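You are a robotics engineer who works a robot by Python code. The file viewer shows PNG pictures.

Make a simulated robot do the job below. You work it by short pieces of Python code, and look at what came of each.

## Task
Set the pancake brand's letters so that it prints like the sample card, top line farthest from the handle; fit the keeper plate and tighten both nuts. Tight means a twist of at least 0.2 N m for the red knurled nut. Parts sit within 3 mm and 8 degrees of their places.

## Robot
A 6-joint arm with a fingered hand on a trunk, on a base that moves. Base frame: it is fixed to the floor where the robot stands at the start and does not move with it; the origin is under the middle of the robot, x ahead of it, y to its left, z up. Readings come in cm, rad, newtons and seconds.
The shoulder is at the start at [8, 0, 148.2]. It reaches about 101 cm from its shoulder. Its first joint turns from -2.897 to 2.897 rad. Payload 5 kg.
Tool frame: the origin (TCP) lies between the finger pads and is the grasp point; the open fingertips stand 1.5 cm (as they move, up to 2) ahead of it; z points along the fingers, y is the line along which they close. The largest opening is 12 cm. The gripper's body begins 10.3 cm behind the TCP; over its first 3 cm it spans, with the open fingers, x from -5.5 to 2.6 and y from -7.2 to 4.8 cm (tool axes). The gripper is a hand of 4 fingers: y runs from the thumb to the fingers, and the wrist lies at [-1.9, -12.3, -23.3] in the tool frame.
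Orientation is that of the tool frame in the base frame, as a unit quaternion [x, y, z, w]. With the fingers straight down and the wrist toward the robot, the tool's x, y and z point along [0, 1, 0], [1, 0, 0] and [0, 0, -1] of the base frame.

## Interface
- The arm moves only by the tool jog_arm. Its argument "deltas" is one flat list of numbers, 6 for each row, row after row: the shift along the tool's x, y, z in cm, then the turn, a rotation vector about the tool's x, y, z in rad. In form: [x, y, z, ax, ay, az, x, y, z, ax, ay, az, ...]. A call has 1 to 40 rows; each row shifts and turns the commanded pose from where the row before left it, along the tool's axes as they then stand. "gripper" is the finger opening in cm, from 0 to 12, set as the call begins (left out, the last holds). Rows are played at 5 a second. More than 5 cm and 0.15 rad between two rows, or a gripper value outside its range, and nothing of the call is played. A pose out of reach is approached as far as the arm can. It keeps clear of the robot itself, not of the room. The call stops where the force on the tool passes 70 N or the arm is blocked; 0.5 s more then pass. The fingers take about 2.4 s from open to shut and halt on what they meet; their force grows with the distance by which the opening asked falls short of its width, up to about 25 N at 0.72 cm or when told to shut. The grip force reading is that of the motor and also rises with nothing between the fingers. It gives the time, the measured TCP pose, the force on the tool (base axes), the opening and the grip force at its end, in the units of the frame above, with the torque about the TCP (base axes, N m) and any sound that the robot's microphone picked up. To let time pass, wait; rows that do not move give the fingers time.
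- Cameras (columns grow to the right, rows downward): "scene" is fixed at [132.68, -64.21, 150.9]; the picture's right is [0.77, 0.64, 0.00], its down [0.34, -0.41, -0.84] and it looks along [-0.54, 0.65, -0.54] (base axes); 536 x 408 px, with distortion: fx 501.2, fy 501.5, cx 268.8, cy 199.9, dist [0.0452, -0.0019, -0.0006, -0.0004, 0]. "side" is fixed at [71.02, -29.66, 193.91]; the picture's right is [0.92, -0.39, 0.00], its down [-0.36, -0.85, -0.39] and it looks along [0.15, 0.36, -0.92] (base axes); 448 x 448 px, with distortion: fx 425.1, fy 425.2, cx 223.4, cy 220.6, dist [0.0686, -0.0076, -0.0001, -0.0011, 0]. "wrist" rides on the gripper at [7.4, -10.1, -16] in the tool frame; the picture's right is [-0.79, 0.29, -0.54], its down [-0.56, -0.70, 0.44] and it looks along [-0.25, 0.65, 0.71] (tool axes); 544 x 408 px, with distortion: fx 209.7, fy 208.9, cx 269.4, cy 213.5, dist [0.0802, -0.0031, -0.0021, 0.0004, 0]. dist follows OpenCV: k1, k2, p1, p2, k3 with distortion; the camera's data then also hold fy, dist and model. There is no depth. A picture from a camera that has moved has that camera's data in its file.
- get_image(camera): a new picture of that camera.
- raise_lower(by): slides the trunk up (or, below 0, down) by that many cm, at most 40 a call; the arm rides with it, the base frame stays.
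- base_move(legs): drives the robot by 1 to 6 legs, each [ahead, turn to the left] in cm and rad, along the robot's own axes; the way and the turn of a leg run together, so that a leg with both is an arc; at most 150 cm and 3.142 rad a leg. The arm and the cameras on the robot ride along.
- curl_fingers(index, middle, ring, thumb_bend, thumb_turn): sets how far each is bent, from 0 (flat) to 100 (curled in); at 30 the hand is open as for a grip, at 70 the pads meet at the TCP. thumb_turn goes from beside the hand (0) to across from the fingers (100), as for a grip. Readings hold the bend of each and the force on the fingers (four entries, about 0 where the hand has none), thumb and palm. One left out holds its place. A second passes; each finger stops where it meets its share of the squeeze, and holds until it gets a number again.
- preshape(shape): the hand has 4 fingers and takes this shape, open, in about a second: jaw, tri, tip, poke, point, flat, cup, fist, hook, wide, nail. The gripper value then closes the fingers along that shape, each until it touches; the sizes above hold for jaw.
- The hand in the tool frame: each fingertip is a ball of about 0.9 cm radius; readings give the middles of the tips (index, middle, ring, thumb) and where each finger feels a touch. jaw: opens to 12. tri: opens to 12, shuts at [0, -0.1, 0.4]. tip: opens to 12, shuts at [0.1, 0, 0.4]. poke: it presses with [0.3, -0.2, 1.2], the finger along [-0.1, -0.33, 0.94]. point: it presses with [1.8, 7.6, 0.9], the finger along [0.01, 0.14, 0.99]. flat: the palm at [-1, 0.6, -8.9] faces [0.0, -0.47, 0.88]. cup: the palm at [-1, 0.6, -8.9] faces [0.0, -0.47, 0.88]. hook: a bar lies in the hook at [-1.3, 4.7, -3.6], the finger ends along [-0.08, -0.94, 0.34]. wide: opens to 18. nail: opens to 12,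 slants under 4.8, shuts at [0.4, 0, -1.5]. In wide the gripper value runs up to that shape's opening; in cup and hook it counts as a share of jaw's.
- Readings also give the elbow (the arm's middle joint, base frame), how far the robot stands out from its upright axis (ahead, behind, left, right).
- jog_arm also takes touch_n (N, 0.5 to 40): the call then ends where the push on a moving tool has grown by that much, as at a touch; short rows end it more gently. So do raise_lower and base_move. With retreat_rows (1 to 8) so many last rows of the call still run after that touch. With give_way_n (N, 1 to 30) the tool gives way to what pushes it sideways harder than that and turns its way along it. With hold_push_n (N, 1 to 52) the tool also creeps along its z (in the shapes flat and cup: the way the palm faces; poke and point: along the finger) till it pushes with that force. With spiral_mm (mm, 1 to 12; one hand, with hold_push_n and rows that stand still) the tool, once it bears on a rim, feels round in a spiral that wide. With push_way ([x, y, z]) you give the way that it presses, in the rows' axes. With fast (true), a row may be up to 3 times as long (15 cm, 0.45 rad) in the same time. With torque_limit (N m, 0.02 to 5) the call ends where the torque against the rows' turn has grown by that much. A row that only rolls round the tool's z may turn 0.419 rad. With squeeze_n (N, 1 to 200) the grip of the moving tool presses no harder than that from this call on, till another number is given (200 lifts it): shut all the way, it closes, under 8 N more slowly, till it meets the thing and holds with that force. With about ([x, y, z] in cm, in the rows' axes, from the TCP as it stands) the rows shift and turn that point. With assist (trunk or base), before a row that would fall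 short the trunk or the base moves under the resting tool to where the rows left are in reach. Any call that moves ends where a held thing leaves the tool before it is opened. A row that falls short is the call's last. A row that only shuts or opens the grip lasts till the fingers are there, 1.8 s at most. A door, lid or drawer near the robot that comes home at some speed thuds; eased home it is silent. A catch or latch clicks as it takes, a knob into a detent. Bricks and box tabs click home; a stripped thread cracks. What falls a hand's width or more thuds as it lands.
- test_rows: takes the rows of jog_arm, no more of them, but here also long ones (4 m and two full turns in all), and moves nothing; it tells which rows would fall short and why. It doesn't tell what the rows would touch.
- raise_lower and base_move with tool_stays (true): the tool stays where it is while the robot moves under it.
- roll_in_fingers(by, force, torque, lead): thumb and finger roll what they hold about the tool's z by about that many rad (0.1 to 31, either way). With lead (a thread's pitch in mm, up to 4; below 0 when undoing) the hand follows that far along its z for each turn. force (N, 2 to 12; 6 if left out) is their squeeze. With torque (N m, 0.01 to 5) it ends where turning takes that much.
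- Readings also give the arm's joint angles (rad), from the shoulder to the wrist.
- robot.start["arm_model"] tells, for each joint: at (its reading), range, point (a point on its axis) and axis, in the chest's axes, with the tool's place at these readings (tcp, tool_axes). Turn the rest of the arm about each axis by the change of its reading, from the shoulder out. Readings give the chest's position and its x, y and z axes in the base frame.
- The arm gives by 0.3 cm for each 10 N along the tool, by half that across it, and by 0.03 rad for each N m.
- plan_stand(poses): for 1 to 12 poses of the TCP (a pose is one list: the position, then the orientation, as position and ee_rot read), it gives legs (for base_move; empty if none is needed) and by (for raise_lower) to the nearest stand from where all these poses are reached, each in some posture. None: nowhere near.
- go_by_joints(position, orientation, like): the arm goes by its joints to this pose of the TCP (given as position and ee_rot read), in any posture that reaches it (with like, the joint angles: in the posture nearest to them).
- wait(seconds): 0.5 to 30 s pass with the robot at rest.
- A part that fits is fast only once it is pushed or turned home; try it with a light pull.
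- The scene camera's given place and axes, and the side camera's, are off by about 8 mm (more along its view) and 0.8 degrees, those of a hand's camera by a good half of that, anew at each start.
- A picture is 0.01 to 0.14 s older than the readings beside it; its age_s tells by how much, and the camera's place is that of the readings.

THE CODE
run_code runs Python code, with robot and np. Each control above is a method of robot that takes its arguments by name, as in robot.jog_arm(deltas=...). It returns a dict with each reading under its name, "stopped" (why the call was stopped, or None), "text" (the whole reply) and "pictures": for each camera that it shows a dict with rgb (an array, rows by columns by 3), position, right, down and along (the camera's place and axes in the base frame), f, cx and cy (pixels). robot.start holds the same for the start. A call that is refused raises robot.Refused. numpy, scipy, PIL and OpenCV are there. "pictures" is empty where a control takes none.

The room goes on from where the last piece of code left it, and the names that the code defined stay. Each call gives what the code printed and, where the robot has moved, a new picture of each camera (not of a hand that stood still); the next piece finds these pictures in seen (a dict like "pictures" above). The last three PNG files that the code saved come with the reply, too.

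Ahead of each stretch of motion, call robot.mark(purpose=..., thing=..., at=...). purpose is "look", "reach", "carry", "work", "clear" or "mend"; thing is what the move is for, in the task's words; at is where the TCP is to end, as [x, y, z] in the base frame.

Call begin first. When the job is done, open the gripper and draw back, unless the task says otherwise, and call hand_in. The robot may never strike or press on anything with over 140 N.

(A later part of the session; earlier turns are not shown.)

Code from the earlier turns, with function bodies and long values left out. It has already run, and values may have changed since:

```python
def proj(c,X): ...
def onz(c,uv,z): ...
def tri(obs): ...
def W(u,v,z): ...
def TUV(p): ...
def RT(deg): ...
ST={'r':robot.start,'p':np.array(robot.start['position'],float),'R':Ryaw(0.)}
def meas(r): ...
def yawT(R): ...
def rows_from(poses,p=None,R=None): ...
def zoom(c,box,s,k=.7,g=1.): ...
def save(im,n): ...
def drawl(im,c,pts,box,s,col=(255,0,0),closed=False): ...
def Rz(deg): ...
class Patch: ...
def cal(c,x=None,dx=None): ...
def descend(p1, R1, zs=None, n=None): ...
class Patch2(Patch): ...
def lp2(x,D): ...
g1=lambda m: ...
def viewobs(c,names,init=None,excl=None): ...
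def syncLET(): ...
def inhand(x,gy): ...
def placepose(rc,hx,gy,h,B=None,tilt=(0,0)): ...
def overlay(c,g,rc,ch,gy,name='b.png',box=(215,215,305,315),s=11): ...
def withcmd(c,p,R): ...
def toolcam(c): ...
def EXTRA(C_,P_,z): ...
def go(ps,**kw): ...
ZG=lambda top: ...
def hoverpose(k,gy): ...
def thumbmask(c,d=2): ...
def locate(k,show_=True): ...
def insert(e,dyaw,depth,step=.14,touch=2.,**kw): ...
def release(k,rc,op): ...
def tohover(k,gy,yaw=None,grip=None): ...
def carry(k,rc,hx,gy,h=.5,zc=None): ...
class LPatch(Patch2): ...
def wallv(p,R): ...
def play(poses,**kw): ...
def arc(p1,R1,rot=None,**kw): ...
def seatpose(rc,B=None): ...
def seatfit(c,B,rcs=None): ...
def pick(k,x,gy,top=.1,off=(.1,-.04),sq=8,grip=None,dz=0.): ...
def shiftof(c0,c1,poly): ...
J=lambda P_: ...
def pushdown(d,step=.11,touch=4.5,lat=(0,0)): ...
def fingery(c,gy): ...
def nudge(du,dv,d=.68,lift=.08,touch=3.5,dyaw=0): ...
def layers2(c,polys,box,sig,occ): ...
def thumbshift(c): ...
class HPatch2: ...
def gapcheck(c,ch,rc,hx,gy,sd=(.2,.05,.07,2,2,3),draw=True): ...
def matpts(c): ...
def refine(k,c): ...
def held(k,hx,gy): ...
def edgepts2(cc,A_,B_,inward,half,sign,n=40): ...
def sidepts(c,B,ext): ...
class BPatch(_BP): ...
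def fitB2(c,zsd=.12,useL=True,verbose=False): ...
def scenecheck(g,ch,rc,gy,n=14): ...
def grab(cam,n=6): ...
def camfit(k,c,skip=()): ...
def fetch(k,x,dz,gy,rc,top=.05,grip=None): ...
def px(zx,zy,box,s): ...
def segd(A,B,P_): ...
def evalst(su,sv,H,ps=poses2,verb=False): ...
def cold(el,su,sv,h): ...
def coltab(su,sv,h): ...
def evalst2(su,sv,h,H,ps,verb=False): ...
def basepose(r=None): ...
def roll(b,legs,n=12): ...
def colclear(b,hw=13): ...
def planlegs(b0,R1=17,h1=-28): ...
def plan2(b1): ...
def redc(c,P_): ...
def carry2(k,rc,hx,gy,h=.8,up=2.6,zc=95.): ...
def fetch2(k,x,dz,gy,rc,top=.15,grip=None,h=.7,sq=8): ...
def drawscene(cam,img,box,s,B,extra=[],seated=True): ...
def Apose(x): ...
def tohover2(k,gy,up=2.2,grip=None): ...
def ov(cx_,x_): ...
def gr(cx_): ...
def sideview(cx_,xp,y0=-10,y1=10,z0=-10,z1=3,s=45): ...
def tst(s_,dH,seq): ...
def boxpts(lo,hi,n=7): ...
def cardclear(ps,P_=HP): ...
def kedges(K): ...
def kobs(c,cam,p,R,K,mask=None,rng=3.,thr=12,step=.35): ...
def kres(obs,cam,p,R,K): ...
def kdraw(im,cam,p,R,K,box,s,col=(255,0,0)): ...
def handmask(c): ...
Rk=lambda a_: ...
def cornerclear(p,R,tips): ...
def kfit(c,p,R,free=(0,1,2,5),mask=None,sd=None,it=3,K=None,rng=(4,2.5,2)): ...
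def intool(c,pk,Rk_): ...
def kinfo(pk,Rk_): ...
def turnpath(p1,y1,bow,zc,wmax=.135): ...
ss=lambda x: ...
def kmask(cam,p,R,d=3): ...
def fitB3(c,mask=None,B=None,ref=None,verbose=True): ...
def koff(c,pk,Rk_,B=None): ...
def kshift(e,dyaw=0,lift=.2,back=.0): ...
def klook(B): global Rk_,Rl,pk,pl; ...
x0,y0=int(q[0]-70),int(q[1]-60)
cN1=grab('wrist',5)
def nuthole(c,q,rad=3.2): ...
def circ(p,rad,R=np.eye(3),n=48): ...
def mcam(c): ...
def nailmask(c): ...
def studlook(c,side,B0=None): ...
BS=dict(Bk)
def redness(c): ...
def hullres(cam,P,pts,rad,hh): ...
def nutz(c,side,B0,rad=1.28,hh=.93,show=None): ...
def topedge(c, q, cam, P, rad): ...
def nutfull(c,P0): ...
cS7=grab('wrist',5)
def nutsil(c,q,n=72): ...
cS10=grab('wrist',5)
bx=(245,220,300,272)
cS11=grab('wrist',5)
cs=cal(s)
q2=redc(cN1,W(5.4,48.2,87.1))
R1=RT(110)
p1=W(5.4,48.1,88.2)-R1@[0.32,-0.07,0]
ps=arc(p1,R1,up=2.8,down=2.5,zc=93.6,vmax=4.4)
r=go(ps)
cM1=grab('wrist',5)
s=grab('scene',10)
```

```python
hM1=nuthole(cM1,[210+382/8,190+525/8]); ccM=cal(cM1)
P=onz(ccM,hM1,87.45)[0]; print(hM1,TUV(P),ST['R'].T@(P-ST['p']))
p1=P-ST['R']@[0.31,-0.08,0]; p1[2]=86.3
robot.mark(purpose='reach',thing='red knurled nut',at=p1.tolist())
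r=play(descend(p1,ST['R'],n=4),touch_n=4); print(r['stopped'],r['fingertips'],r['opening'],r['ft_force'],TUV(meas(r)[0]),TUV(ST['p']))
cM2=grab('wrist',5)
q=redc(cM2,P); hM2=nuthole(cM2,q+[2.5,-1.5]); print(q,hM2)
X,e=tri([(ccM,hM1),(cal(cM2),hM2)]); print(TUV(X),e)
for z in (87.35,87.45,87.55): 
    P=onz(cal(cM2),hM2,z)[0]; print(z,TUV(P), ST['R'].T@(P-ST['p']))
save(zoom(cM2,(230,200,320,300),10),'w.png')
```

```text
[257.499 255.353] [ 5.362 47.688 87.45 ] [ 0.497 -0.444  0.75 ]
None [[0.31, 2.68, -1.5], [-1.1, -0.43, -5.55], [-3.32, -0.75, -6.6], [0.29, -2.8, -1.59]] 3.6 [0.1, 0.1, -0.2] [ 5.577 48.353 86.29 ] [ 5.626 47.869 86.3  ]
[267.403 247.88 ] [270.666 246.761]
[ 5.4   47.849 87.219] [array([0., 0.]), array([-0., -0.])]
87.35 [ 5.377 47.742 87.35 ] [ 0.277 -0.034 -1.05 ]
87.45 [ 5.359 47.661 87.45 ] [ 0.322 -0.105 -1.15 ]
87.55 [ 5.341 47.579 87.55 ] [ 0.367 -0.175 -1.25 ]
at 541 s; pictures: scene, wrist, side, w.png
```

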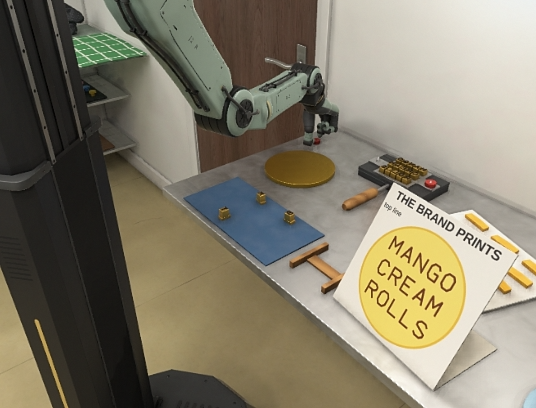

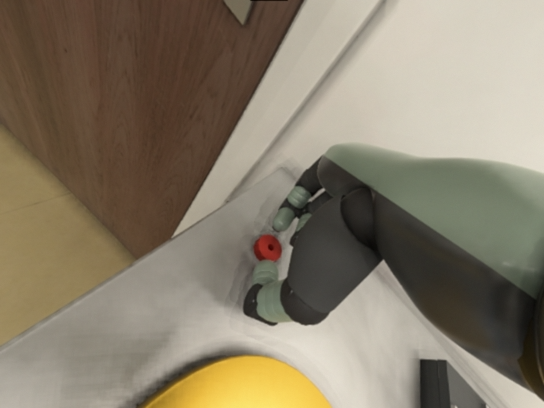

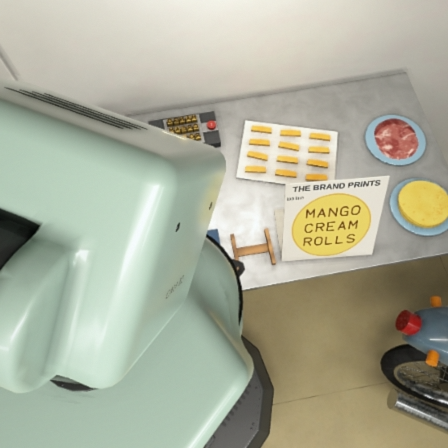

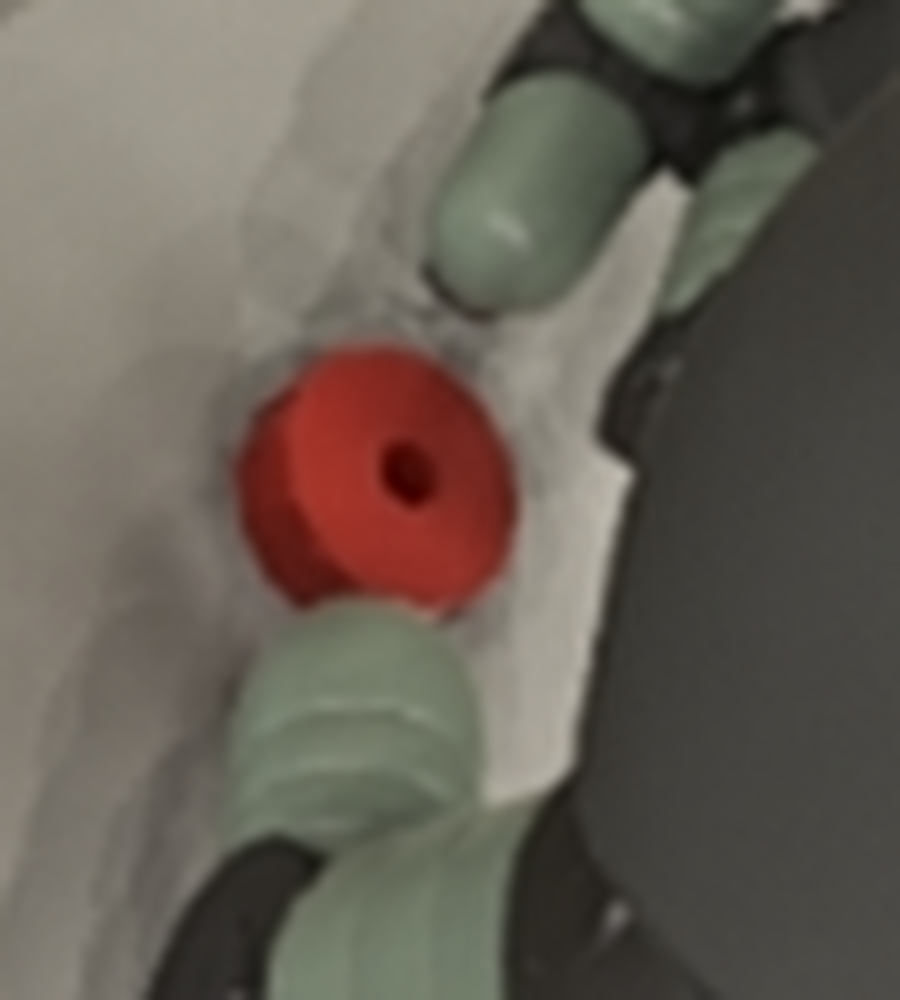

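```python
robot.mark(purpose='reach',thing='red knurled nut',at=(ST['p']-[0,0,.9]).tolist())
r=robot.jog_arm(deltas=[-0.04,0.06,0.4,0,0,0]+[0]*6*6,hold_push_n=3); ST['r']=r; print(r['text'][:520]); print(TUV(meas(r)[0]))
ST['p'],ST['R']=meas(r)
cM3=grab('wrist',3); hM3=nuthole(cM3,[275,244.5]); tc=toolcam(cM3); loc=onz(tc,hM3,-1.8)[0]; print(hM3,loc)
if max(r['finger forces'][0],r['finger forces'][4])>1.2 and abs(loc[0]-.3)<.25 and abs(loc[1]+.08)<.3:
    r=robot.jog_arm(deltas=[0]*6*1,gripper=0,squeeze_n=5,hold_push_n=3); ST['r']=r; print(r['text'][:520]); print(TUV(meas(r)[0]))
    ST['p'],ST['R']=meas(r); p=ST['p']; R=ST['R']
    if 1.8<r['opening']<2.5:
        robot.mark(purpose='carry',thing='red knurled nut',at=(p+[0,0,2.4]).tolist())
        r=play([(p+[0,0,.8*k],R) for k in (1,2,3)]); print(r['text'][:520]); print(TUV(meas(r)[0]))
cM4=grab('wrist',5)
save(zoom(cM4,(230,200,320,300),10),'w.png')
```

```text
time_s: 542.5
position: [58.24, 48.23, 85.51]
ee_rot: [-0.061, 0.998, 0.002, -0.001]
ft_force: [-0.6, 0.3, 3.1]
mean force: [-0.04, 0.24, 0.94]
moment: [0.03, 0.03, 0.02]
opening: 3.64
grasp_force: 0.0
shape: nail
bend: [70.0, 93.0, 95.0, 48.0, 100.0]
finger forces: [2.9, 0.0, 0.0, 0.1, 0.0, 0.0]
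fingertips: [[0.31, 2.68, -1.5], [-1.1, -0.43, -5.55], [-3.32, -0.75, -6.6], [0.29, -2.8, -1.59]]
touch: [[0.78, 2.14, -0.55], -, -, -]
joint angles: [-1.211, 0.492, 0.0, 1.047, -0.005, -0.888, 0.012]
elbow: [66.2, 2.86, 1
[ 5.719 48.313 85.51 ]
[275.252 243.774] [ 0.282 -0.016 -1.8  ]
time_s: 543.6
position: [58.11, 48.27, 85.39]
ee_rot: [-0.061, 0.998, 0.001, -0.001]
ft_force: [0.5, 0.2, 1.4]
moment: [0.02, 0.04, -0.03]
opening: 2.37
grasp_force: 5.0
shape: nail
bend: [73.0, 94.0, 96.0, 48.0, 100.0]
finger forces: [3.6, 0.0, 0.0, 0.1, 2.1, 0.0]
fingertips: [[0.4, 1.93, -1.63], [-1.09, -0.37, -5.77], [-3.22, -0.86, -6.72], [0.28, -2.21, -1.63]]
touch: [[0.53, 1.2, -1.15], -, -, [0.62, -1.39, -1.65]]
joint angles: [-1.211, 0.492, 0.0, 1.045, -0.005, -0.888, 0.012]
elbow: [66.08, 2.66, 113.4]
join
[ 5.583 48.324 85.39 ]
time_s: 544.7
position: [58.17, 48.34, 87.67]
ee_rot: [-0.061, 0.998, 0.001, 0.0]
ft_force: [0.2, 1.1, -0.1]
moment: [0.01, 0.02, 0.0]
opening: 2.05
grasp_force: 5.6
shape: nail
bend: [73.0, 100.0, 100.0, 48.0, 100.0]
finger forces: [4.2, 0.0, 0.0, 0.0, 4.3, 0.0]
fingertips: [[0.45, 1.85, -1.53], [-1.1, -0.34, -6.78], [-3.32, -0.63, -7.58], [0.24, -2.1, -1.71]]
touch: [[0.32, 1.21, -1.58], -, -, [0.44, -1.31, -1.62]]
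joint angles: [-1.213, 0.485, 0.0, 1.129, -0.007, -0.963, 0.012]
elbow: [65.77, 2.35, 113.34]
joint
[ 5.627 48.405 87.67 ]
at 545 s; pictures: scene, wrist, side, w.png
```

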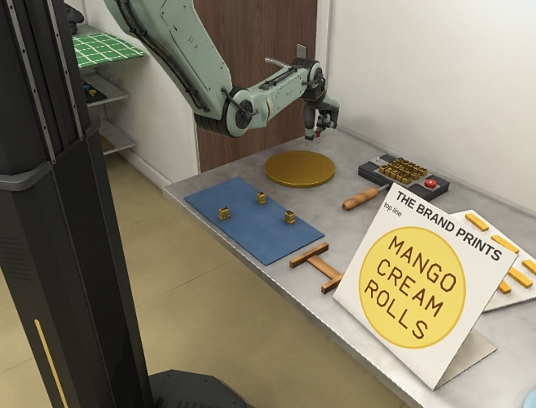

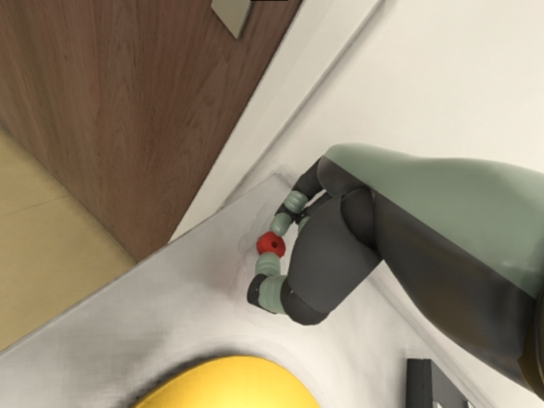

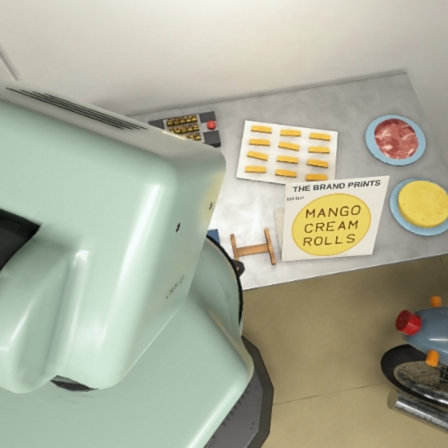

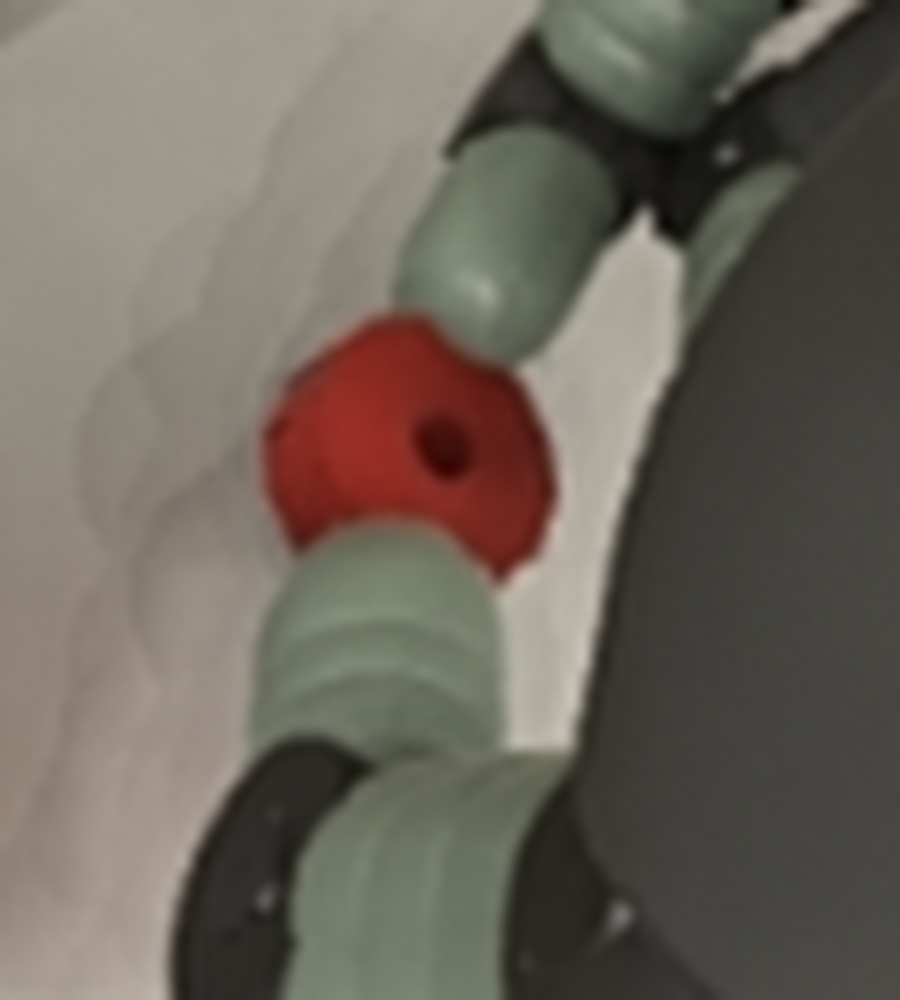

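```python
R1=RT(100); NL=np.array([0.3,-0.08,0])
p1=W(28.22,49.15,90.55)-R1@NL
ps=arc(p1,R1,up=1.5,down=1.3,zc=92.6,vmax=4.0)
print(len(ps),[np.round(TUV(p),1).tolist() for p,R in ps])
robot.mark(purpose='carry',thing='red knurled nut',at=p1.tolist())
r=go(ps); print(r['text'][:520]); print(TUV(meas(r)[0]),TUV(ST['p']))
cL1=grab('wrist',5)
B=dict(BS); B.update(u=36.45,v=49.3,z=88.85,a=.42)
B,S,pk3,Rk3=studlook(cL1,-1,B)
hS=nuthole(cL1,[274.3,244.5]); tc=toolcam(cL1); print(hS,onz(tc,hS,-1.72)[0], ST['R'].T@(S+[0,0,1.73]-ST['p']))
cc=cal(cL1); box=np.array([230,220,300,280]); im=zoom(cL1,box,14).copy()
for z,rad,col in ((.42,.3,(0,255,0)),): drawl(im,cc,circ(S+[0,0,z],rad),box,14,col,True)
P=onz(tc,hS,-1.72)[0]
drawl(im,tc,circ(P,1.28),box,14,(0,255,255),True); drawl(im,tc,circ(P+[0,0,.92],1.28),box,14,(0,0,255),True)
save(im,'w.png')
s=grab('scene',8); q=proj(cal(s),W(28.25,49.2,91))[0]; xs,ys=int(q[0]-35),int(q[1]-25)
save(zoom(s,(xs,ys,xs+60,ys+45),16),'s.png')
```

```text
11 [[5.6, 48.3, 88.5], [5.9, 48.3, 90.2], [8.4, 48.4, 91.8], [12.2, 48.6, 92.5], [16.0, 48.8, 92.6], [19.8, 48.9, 92.6], [23.5, 49.1, 92.6], [26.4, 49.2, 92.6], [28.3, 49.3, 92.1], [28.5, 49.3, 91.0], [28.5, 49.3, 90.6]]
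time_s: 547.3
position: [80.84, 44.42, 90.4]
ee_rot: [0.024, 1.0, -0.002, 0.003]
ft_force: [0.4, 0.5, -0.1]
moment: [-0.02, 0.01, 0.0]
opening: 2.05
grasp_force: 5.5
shape: nail
bend: [73.0, 100.0, 100.0, 48.0, 100.0]
finger forces: [4.2, 0.0, 0.0, 0.1, 4.1, 0.0]
fingertips: [[0.45, 1.85, -1.53], [-1.1, -0.34, -6.78], [-3.32, -0.63, -7.58], [0.24, -2.1, -1.71]]
touch: [[0.37, 1.27, -1.51], -, -, [0.56, -1.26, -1.61]]
joint angles: [-0.833, 0.398, 0.0, 1.353, 0.131, -1.122, -0.225]
elbow: [73.66, -1.13, 111.77]
join
[28.608 49.485 90.4  ] [28.502 49.281 90.55 ]
{'u': 36.224, 'v': 49.241, 'z': 88.956, 'a': 0.249} {'L': (40, -0.001, 0.009), 'R': (22, 0.009, 0.103), 'N': (25, 0.002, 0.01), 'F': (6, -0.015, 0.004)}
(array([36.1 , 49.2 , 89.44]), np.float64(181.02), 'normal lean u,v', array([ 0.36, -0.13])) 120 0.01702156807048416
[273.986 244.347] [ 0.345 -0.087 -1.72 ] [ 0.484  0.009 -0.136]
at 547 s; pictures: scene, wrist, side, w.png, s.png
```

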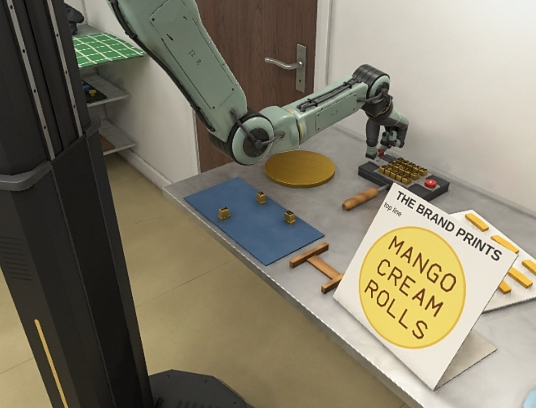

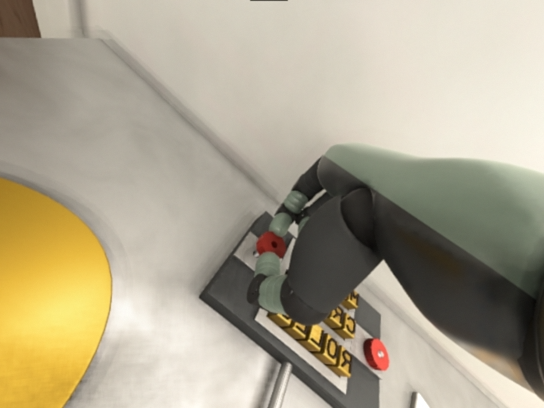

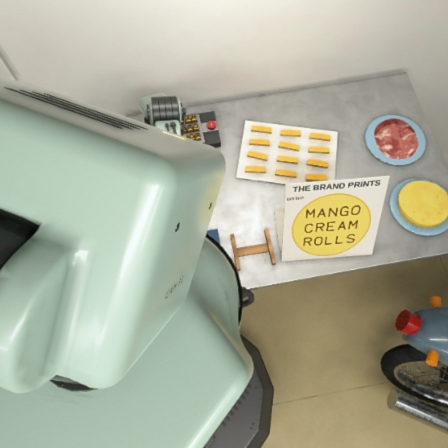

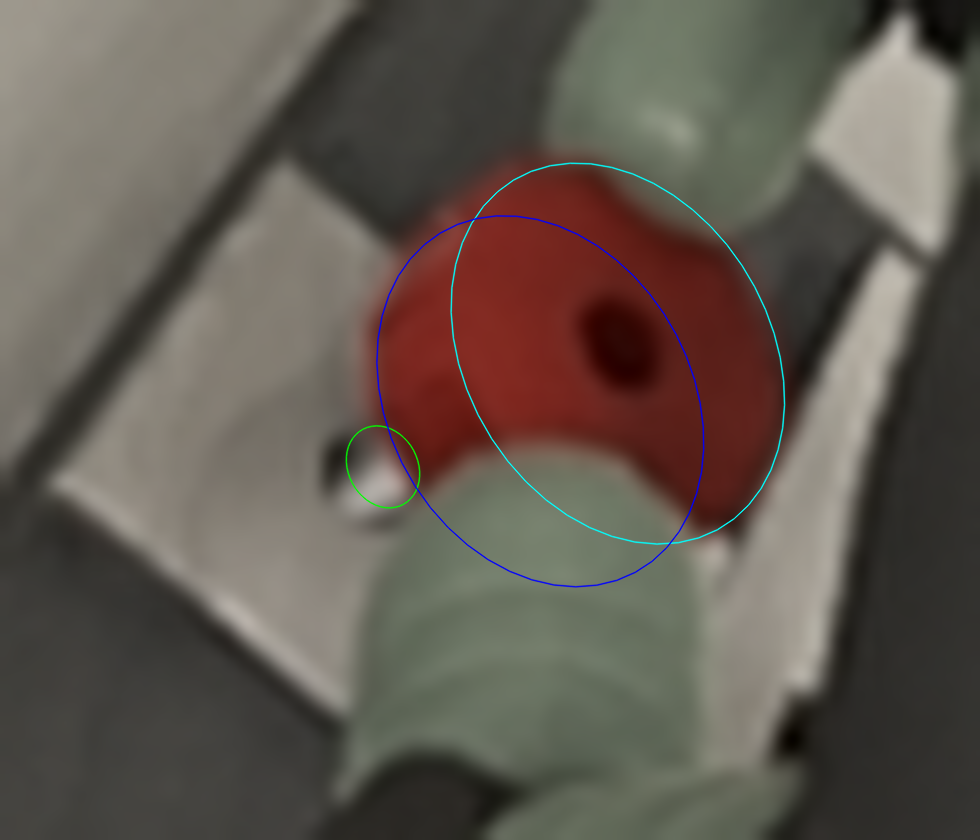

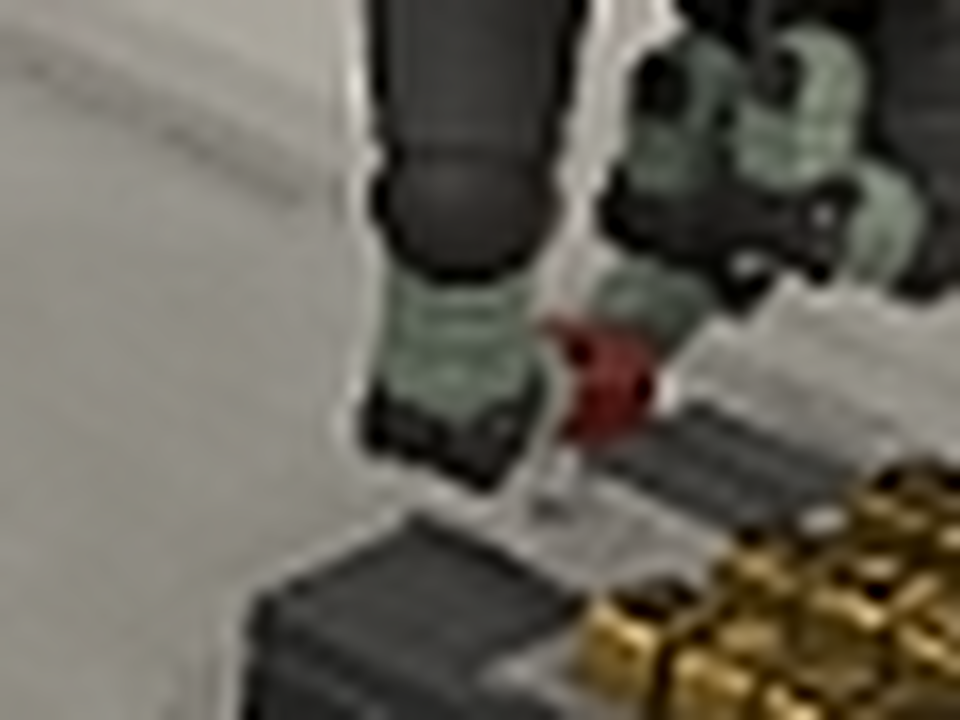

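```python
from scipy.ndimage import binary_dilation
_nm=nailmask
def nailmask(c): return _nm(c)|binary_dilation(redness(c)>.2,iterations=4)
def dofit(c,B):
    B,S,pk3,Rk3=studlook(c,-1,B); R=c['STR']; p=c['cmd'][0]
    hole=pk3+Rk3@[8.22,0,0]
    if TUV(hole)[0]>36: hole=pk3-Rk3@[8.22,0,0]
    print('stud',TUV(S).round(2),'hole',TUV(hole).round(2),'tool',(R.T@(S+[0,0,1.73]-p)).round(2)); return B,S,hole
B,S,hole=dofit(cL1,B)
bx=np.array([235,235,275,270]); im=zoom(cL1,bx,24,1.).copy(); cc=cal(cL1)
drawl(im,cc,circ(S+[0,0,.4],.3),bx,24,(0,255,0),True); drawl(im,cc,circ(hole,.4),bx,24,(255,0,0),True); save(im,'a.png')
# earlier view of this stud against the brand edges
B2,S2,hole2=dofit(cS7,B); q=proj(cal(cS7),S2+[0,0,.8])[0]; bx2=np.array([int(q[0])-18,int(q[1])-16,int(q[0])+18,int(q[1])+16]); im=zoom(cS7,bx2,24,1.).copy()
for z in (.4,1.73): drawl(im,cal(cS7),circ(S2+[0,0,z],.3),bx2,24,(0,255,0),True)
drawl(im,cal(cS7),circ(hole2,.4),bx2,24,(255,0,0),True); save(im,'b.png')
im=zoom(cL1,(190,195,400,408),5).copy(); bx3=np.array([190,195,400,408]); Rb=Rz(90+B['a']); c0=W(B['u'],B['v'],B['z'])
drawl(im,cc,np.array([c0+Rb@[a*B['W']/2,b*B['L']/2,0] for a,b in ((-1,-1),(1,-1),(1,1),(-1,1))]),bx3,5,(0,255,0),True); save(im,'w.png')
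```

```text
{'u': 36.224, 'v': 49.242, 'z': 88.954, 'a': 0.253} {'L': (40, -0.001, 0.008), 'R': (17, 0.01, 0.039), 'N': (25, 0.002, 0.01), 'F': (6, -0.015, 0.004)}
(array([36.1 , 49.2 , 89.44]), np.float64(181.14), 'normal lean u,v', array([ 0.36, -0.13])) 106 0.015085527824620915
stud [28.02 49.21 88.95] hole [27.88 49.04 89.49] tool [ 0.48  0.01 -0.13]
code23:19: RuntimeWarning: invalid value encountered in cast
  m=np.zeros(shape,np.uint8); cv2.fillPoly(m,[np.round(np.array(poly)*16).astype(np.int32)],1,shift=4)
Traceback (most recent call last):
  File "code192", line 6, in dofit
    B,S,pk3,Rk3=studlook(c,-1,B); R=c['STR']; p=c['cmd'][0]
                ~~~~~~~~^^^^^^^^
  File "code170", line 9, in studlook
    o=fitB3(c,hm,B0); B=o[0] if isinstance(o,tuple) else o
  File "code151", line 15, in fitB3
    s=least_squares(lambda x:np.concatenate(list(parts(x).values())),[B[k] for k in ks],loss='soft_l1',f_scale=.02); B.update(zip(ks,s.x))
  File "code151", line 15, in <lambda>
    s=least_squares(lambda x:np.concatenate(list(parts(x).values())),[B[k] for k in ks],loss='soft_l1',f_scale=.02); B.update(zip(ks,s.x))
                             ~~~~~~~~~~~~~~^^^^^^^^^^^^^^^^^^^^^^^^^
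ValueError: need at least one array to concatenate
at 547 s; pictures: a.png
```

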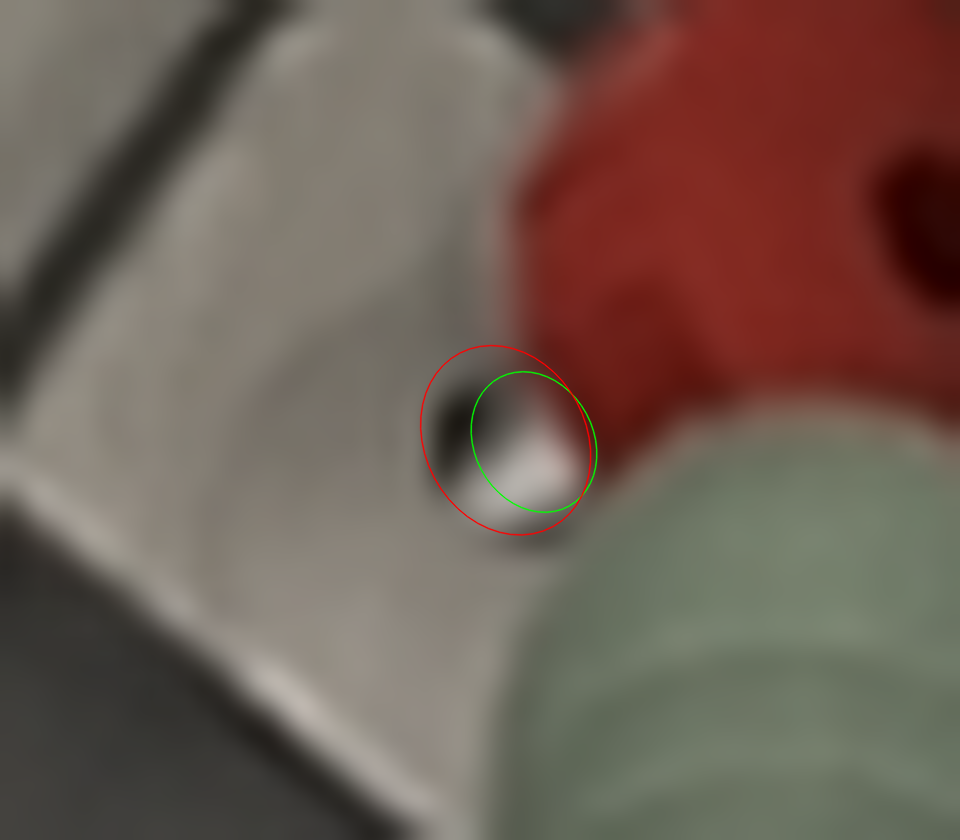

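```python
p1=ST['p']+ST['R']@[0.05,0.11,0.35]
robot.mark(purpose='carry',thing='red knurled nut',at=p1.tolist())
r=play([(ST['p']+ST['R']@[0.05,0.11,0.15],ST['R']),(p1,ST['R'])]); print(r['stopped'],r['touch'],TUV(meas(r)[0]))
cL2=grab('wrist',5)
B,S,hole=dofit(cL2,B)
hS=nuthole(cL2,[274.3,244.5]); tc=toolcam(cL2); print(hS,onz(tc,hS,-1.77)[0])
im=zoom(cL2,bx,24,1.).copy(); cc=cal(cL2)
drawl(im,cc,circ(S+[0,0,.4],.3),bx,24,(0,255,0),True); save(im,'a.png')
```

```text
None [[0.28, 1.24, -1.55], None, None, [0.53, -1.29, -1.59]] [28.316 49.369 90.06 ]
{'u': 36.348, 'v': 49.296, 'z': 88.942, 'a': 0.33} {'L': (40, -0.001, 0.008), 'R': (16, 0.004, 0.024), 'N': (23, 0.001, 0.007), 'F': (5, -0.024, 0.006)}
(array([36.22, 49.25, 89.44]), np.float64(181.13), 'normal lean u,v', array([ 0.36, -0.13])) 112 0.016588274987133556
stud [28.15 49.25 88.94] hole [28.   49.08 89.49] tool [ 0.3  -0.08 -0.47]
[273.995 244.376] [ 0.366 -0.126 -1.77 ]
at 548 s; pictures: scene, wrist, side, a.png
```

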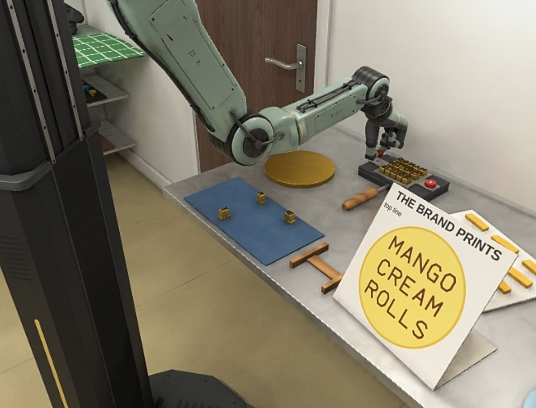

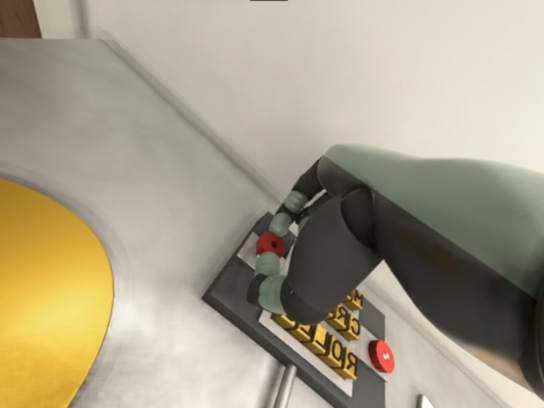

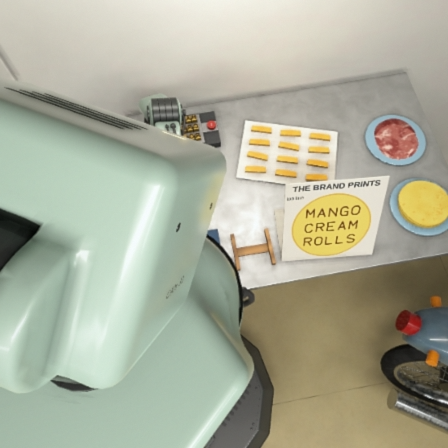

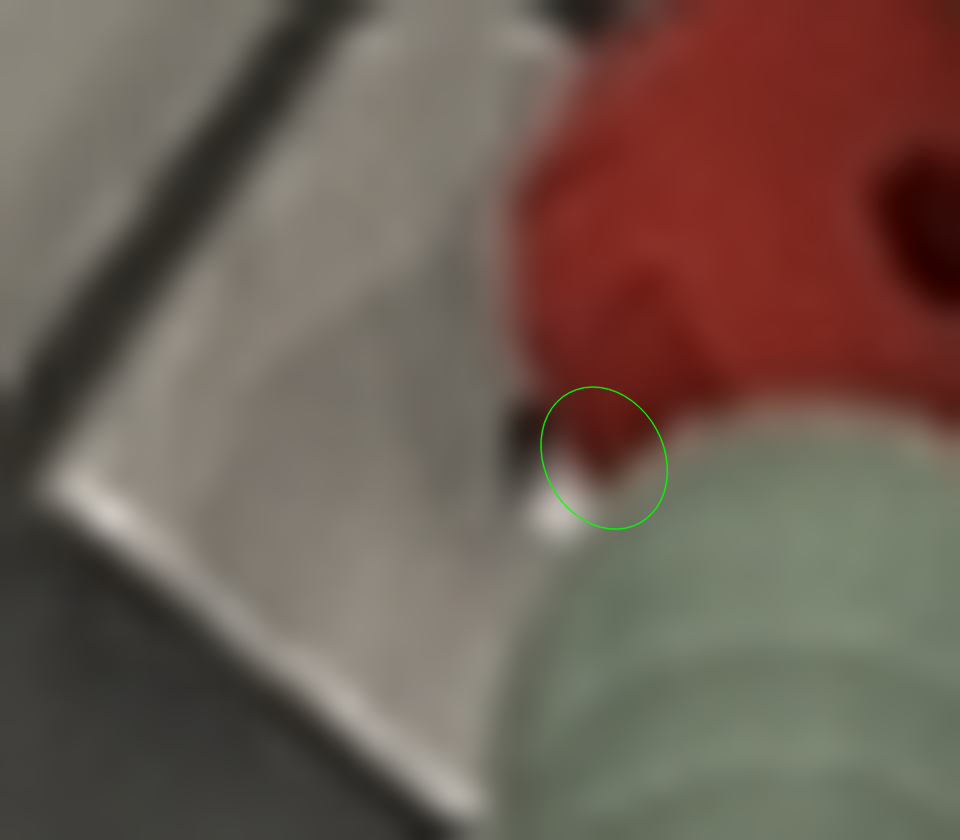

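```python
robot.mark(purpose='carry',thing='red knurled nut',at=(ST['p']-[0,0,1.2]).tolist())
r=robot.jog_arm(deltas=[-0.09,-0.02,0.0,0,0,0]+[0]*6*5,hold_push_n=2.5); ST['r']=r; print(r['text'][:560]); ST['p'],ST['R']=meas(r); print(TUV(ST['p']))
cL3=grab('wrist',5)
B,S,hole=dofit(cL3,B)
hS=nuthole(cL3,[274.3,244.5]); tc=toolcam(cL3); print(hS,onz(tc,hS,-1.77)[0])
save(zoom(cL3,box,14),'w.png')
```

```text
time_s: 549.8
position: [80.73, 44.3, 89.46]
ee_rot: [0.023, 1.0, 0.002, 0.001]
ft_force: [0.8, 2.7, 0.0]
mean force: [0.18, 0.35, -0.49]
moment: [0.03, 0.0, -0.03]
opening: 2.01
grasp_force: 5.4
shape: nail
bend: [73.0, 100.0, 100.0, 48.0, 100.0]
finger forces: [4.0, 0.0, 0.0, 0.0, 1.2, 0.1]
fingertips: [[0.39, 1.82, -1.58], [-1.1, -0.34, -6.78], [-3.32, -0.63, -7.58], [0.27, -2.04, -1.63]]
touch: [[0.08, 1.18, -0.64], -, -, [0.48, -1.42, -1.43]]
joint angles: [-0.833, 0.394, 0.0, 1.328, 0.14, -1.086, -0.23]
elbow: [73.78, -1.33, 111.56]
joints allow a 
[28.526 49.344 89.46 ]
{'u': 36.32, 'v': 49.164, 'z': 88.823, 'a': 0.227} {'L': (40, -0.002, 0.006), 'R': (15, 0.005, 0.042), 'N': (24, 0.003, 0.007), 'F': (6, -0.01, 0.005)}
(array([36.18, 49.12, 89.3 ]), np.float64(181.0), 'normal lean u,v', array([ 0.36, -0.13])) 110 0.016716525510768854
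stud [28.12 49.13 88.82] hole [27.97 48.97 89.36] tool [ 0.43 -0.13 -1.09]
[272.793 245.75 ] [ 0.435 -0.323 -1.77 ]
at 550 s; pictures: scene, wrist, side, w.png
```

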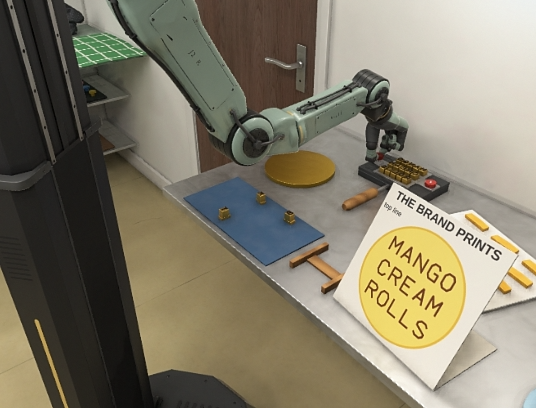

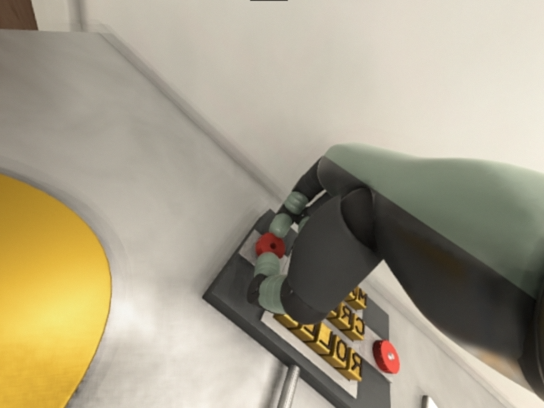

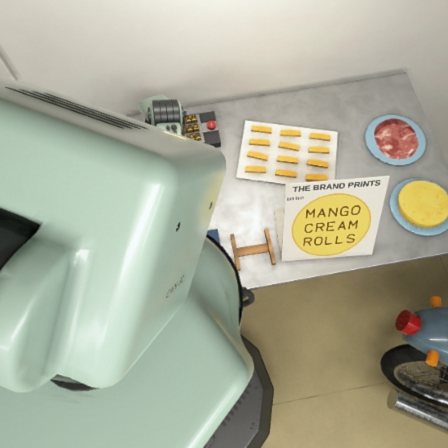

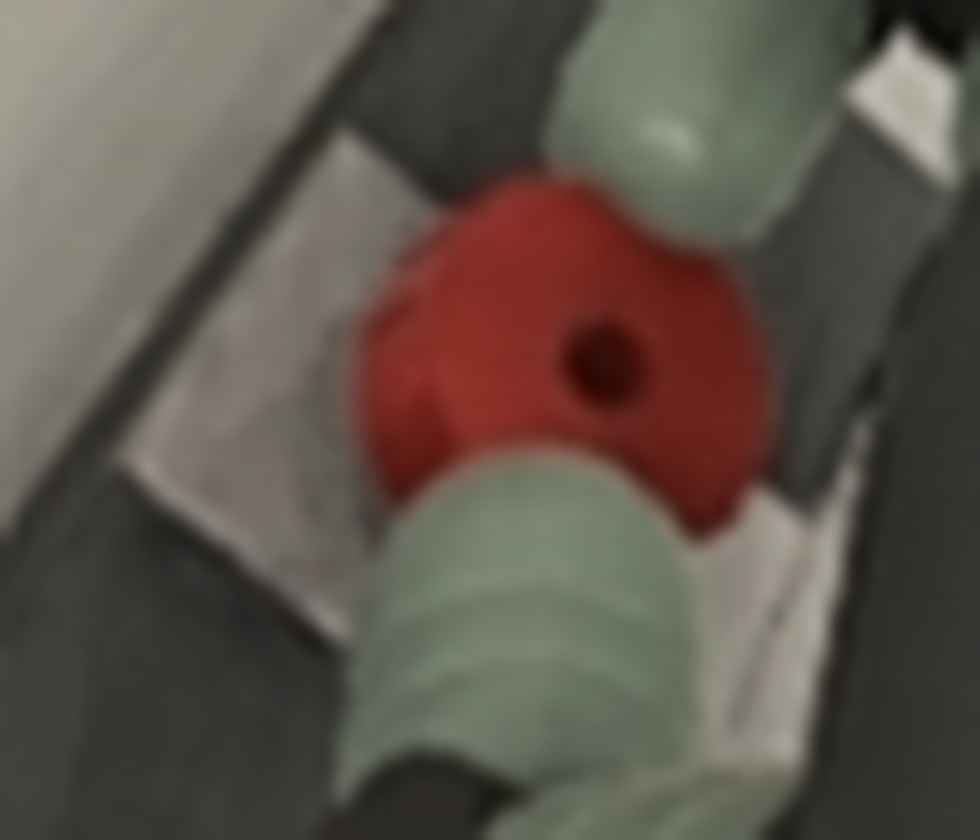

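```python
r=robot.jog_arm(deltas=[-0.01,0.08,0.0,0,0,0]+[0]*6*4,hold_push_n=2.5); ST['r']=r; print(r['text'][:560]); ST['p'],ST['R']=meas(r); print(TUV(ST['p']))
cL4=grab('wrist',5)
B,S,hole=dofit(cL4,B)
hS=nuthole(cL4,[273.5,245]); tc=toolcam(cL4); print(hS,onz(tc,hS,-1.77)[0])
save(zoom(cL4,box,14),'w.png')
s=grab('scene',8)
save(zoom(s,(xs,ys,xs+60,ys+45),16),'s.png')
```

```text
time_s: 551.3
position: [80.87, 44.53, 89.02]
ee_rot: [0.023, 1.0, 0.001, 0.0]
ft_force: [0.8, 1.8, -1.0]
mean force: [0.2, 0.61, -0.41]
moment: [-0.03, 0.01, -0.02]
opening: 1.79
grasp_force: 3.3
shape: nail
bend: [73.0, 98.0, 100.0, 48.0, 100.0]
finger forces: [3.3, 0.0, 0.1, 0.0, 2.2, 0.0]
fingertips: [[0.5, 1.88, -1.44], [-1.06, -0.35, -6.5], [-3.25, -0.76, -7.51], [0.33, -2.03, -1.71]]
touch: [[0.16, 1.12, -0.79], -, -, [0.43, -1.35, -1.28]]
joint angles: [-0.833, 0.398, 0.0, 1.307, 0.141, -1.072, -0.234]
elbow: [73.69, -1.32, 111.76]
joints allow a
[28.613 49.599 89.02 ]
{'u': 36.39, 'v': 49.341, 'z': 88.884, 'a': 0.213} {'L': (40, -0.001, 0.009), 'R': (15, 0.006, 0.019), 'N': (23, 0.003, 0.007), 'F': (5, -0.021, 0.007)}
(array([36.25, 49.29, 89.38]), np.float64(181.01), 'normal lean u,v', array([ 0.36, -0.13])) 113 0.015303599676460777
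stud [28.19 49.31 88.88] hole [28.03 49.15 89.43] tool [ 0.47 -0.21 -1.59]
[273.343 245.567] [ 0.39  -0.274 -1.77 ]
at 551 s; pictures: scene, wrist, side, w.png, s.png
```

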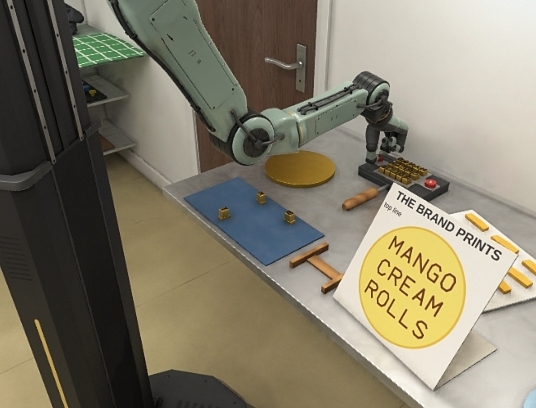

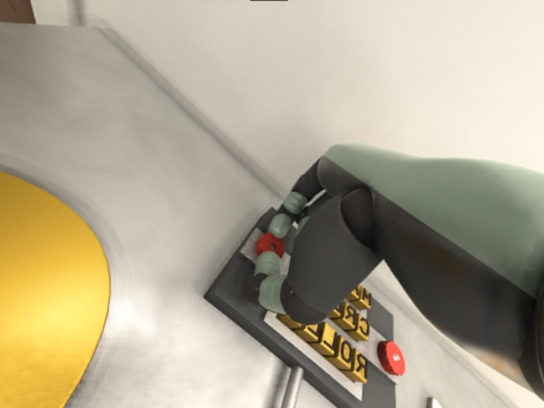

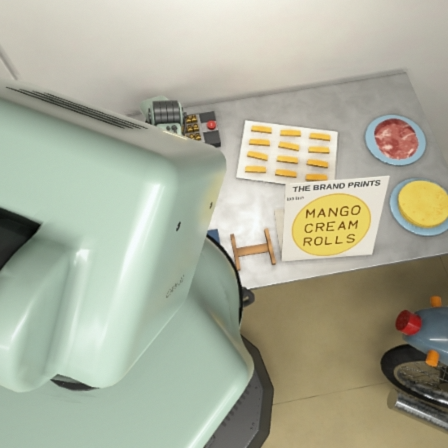

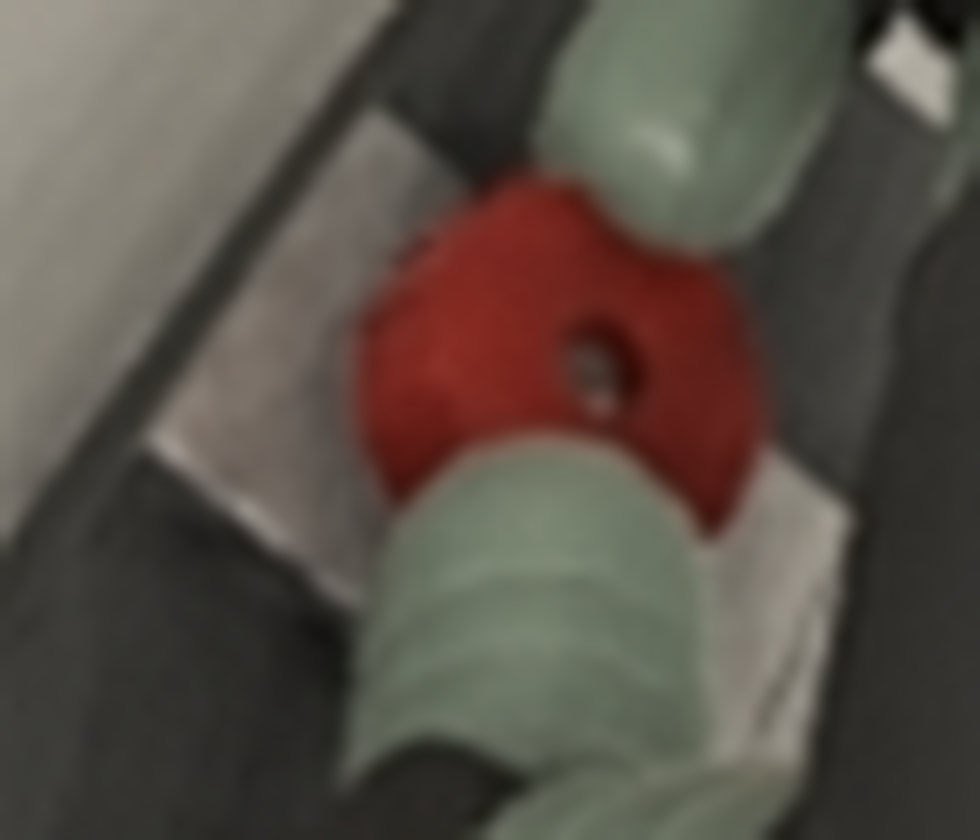

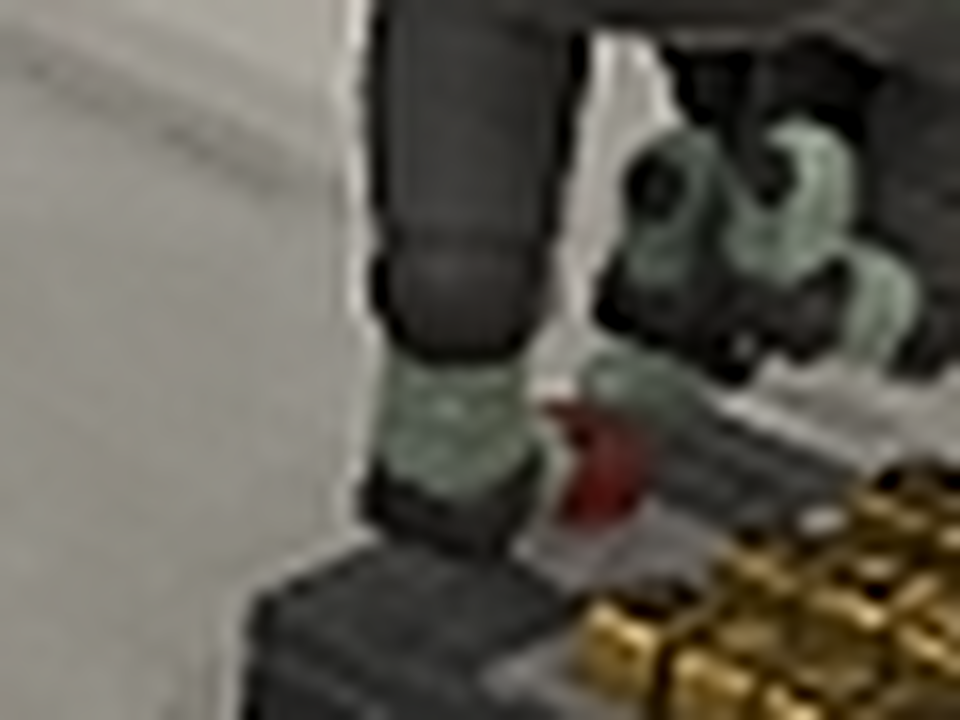

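```python
r=robot.jog_arm(deltas=[0.06,-0.07,0.0,0,0,0]+[0]*6*2,hold_push_n=2); ST['r']=r; print(r['text'][:480]); ST['p'],ST['R']=meas(r); print(TUV(ST['p']))
cL5=grab('wrist',5)
B,S,hole=dofit(cL5,B)
save(zoom(cL5,box,14),'a.png')
loc=ST['R'].T@(S+[0,0,1.73]-ST['p'])
if loc[2]>-1.9:
    robot.mark(purpose='work',thing='red knurled nut',at=(ST['p']-[0,0,.15]).tolist())
    r=robot.roll_in_fingers(by=12.6,force=7,lead=0.6); ST['r']=r; print(r['text']); ST['p'],ST['R']=meas(r); print(TUV(ST['p']),yawT(ST['R']))
    cL6=grab('wrist',5)
    x_,B,S=nutz(cL6,-1,B,show='b.png'); print(ST['R'].T@(S+[0,0,x_[0]]-ST['p']))
```

```text
time_s: 552.4
position: [80.84, 44.53, 89.0]
ee_rot: [0.023, 1.0, 0.002, 0.0]
ft_force: [0.9, 3.2, 1.8]
mean force: [1.66, 2.31, 2.15]
moment: [-0.08, 0.05, 0.01]
opening: 1.79
grasp_force: 4.8
shape: nail
bend: [73.0, 98.0, 100.0, 48.0, 100.0]
finger forces: [5.6, 0.0, 0.1, 0.1, 2.7, 0.0]
fingertips: [[0.42, 1.77, -1.4], [-1.07, -0.3, -6.4], [-3.28, -0.61, -7.4], [0.32, -2.0, -1.61]]
touch: [[0.07, 1.09, -0.81], -, -, [0.43, -1.36, -1.24]]
joint angles: [-0.833, 0.396, 0.0, 
[28.584 49.592 89.   ]
{'u': 36.392, 'v': 49.331, 'z': 88.897, 'a': 0.222} {'L': (40, -0.001, 0.008), 'R': (15, 0.004, 0.018), 'N': (23, 0.003, 0.008), 'F': (5, -0.02, 0.008)}
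(array([36.25, 49.29, 89.38]), np.float64(181.07), 'normal lean u,v', array([ 0.36, -0.13])) 111 0.015942682858912427
stud [28.19 49.3  88.9 ] hole [28.03 49.13 89.43] tool [ 0.44 -0.22 -1.63]
time_s: 596.1
position: [80.76, 44.41, 88.61]
ee_rot: [0.023, 1.0, 0.001, 0.0]
ft_force: [0.3, 0.4, -0.5]
moment: [0.01, -0.03, -0.01]
opening: 2.46
grasp_force: 0.1
shape: nail
bend: [72.0, 93.0, 95.0, 48.0, 100.0]
finger forces: [0.0, 0.1, 0.0, 0.1, 0.1, 0.1]
fingertips: [[1.13, 2.21, -1.34], [-1.08, -0.28, -5.61], [-3.25, -0.69, -6.58], [-0.43, -2.23, -1.78]]
joint angles: [-0.833, 0.394, 0.0, 1.304, 0.14, -1.065, -0.234]
elbow: [73.76, -1.23, 111.59]
trunk travel left (down, up): [-75.5, 8.5]
robot x, y, heading: [61.72, -23.64, 0.488]
stands out: [55.5, 29.6, 58.7, 33.8]
chest position: [61.83, -23.5, 147.7]
chest axes: [[0.8832, 0.469, 0.0], [-0.469, 0.8832, -0.0002], [0.0, 0.0002, 1.0]]
stops so far: 1, the hardest at 92 N
fingers rolled: 12.601
strokes: 22
[28.532 49.458 88.61 ] 99.8648561072878
{'u': 36.356, 'v': 49.318, 'z': 88.787, 'a': 0.251} {'L': (40, -0.0, 0.006), 'R': (15, 0.002, 0.032), 'N': (23, 0.002, 0.011), 'F': (5, -0.013, 0.007)}
(array([36.2 , 49.27, 89.29]), np.float64(181.09), 'normal lean u,v', array([ 0.36, -0.13])) 107 0.017686571682923535
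nut top over brand 1.57, over keeper 1.07, lateral -0.04, radius 1.29 54 0.18
[ 0.4   -0.105 -1.747]
at 596 s; pictures: scene, wrist, side, a.png, b.png
```

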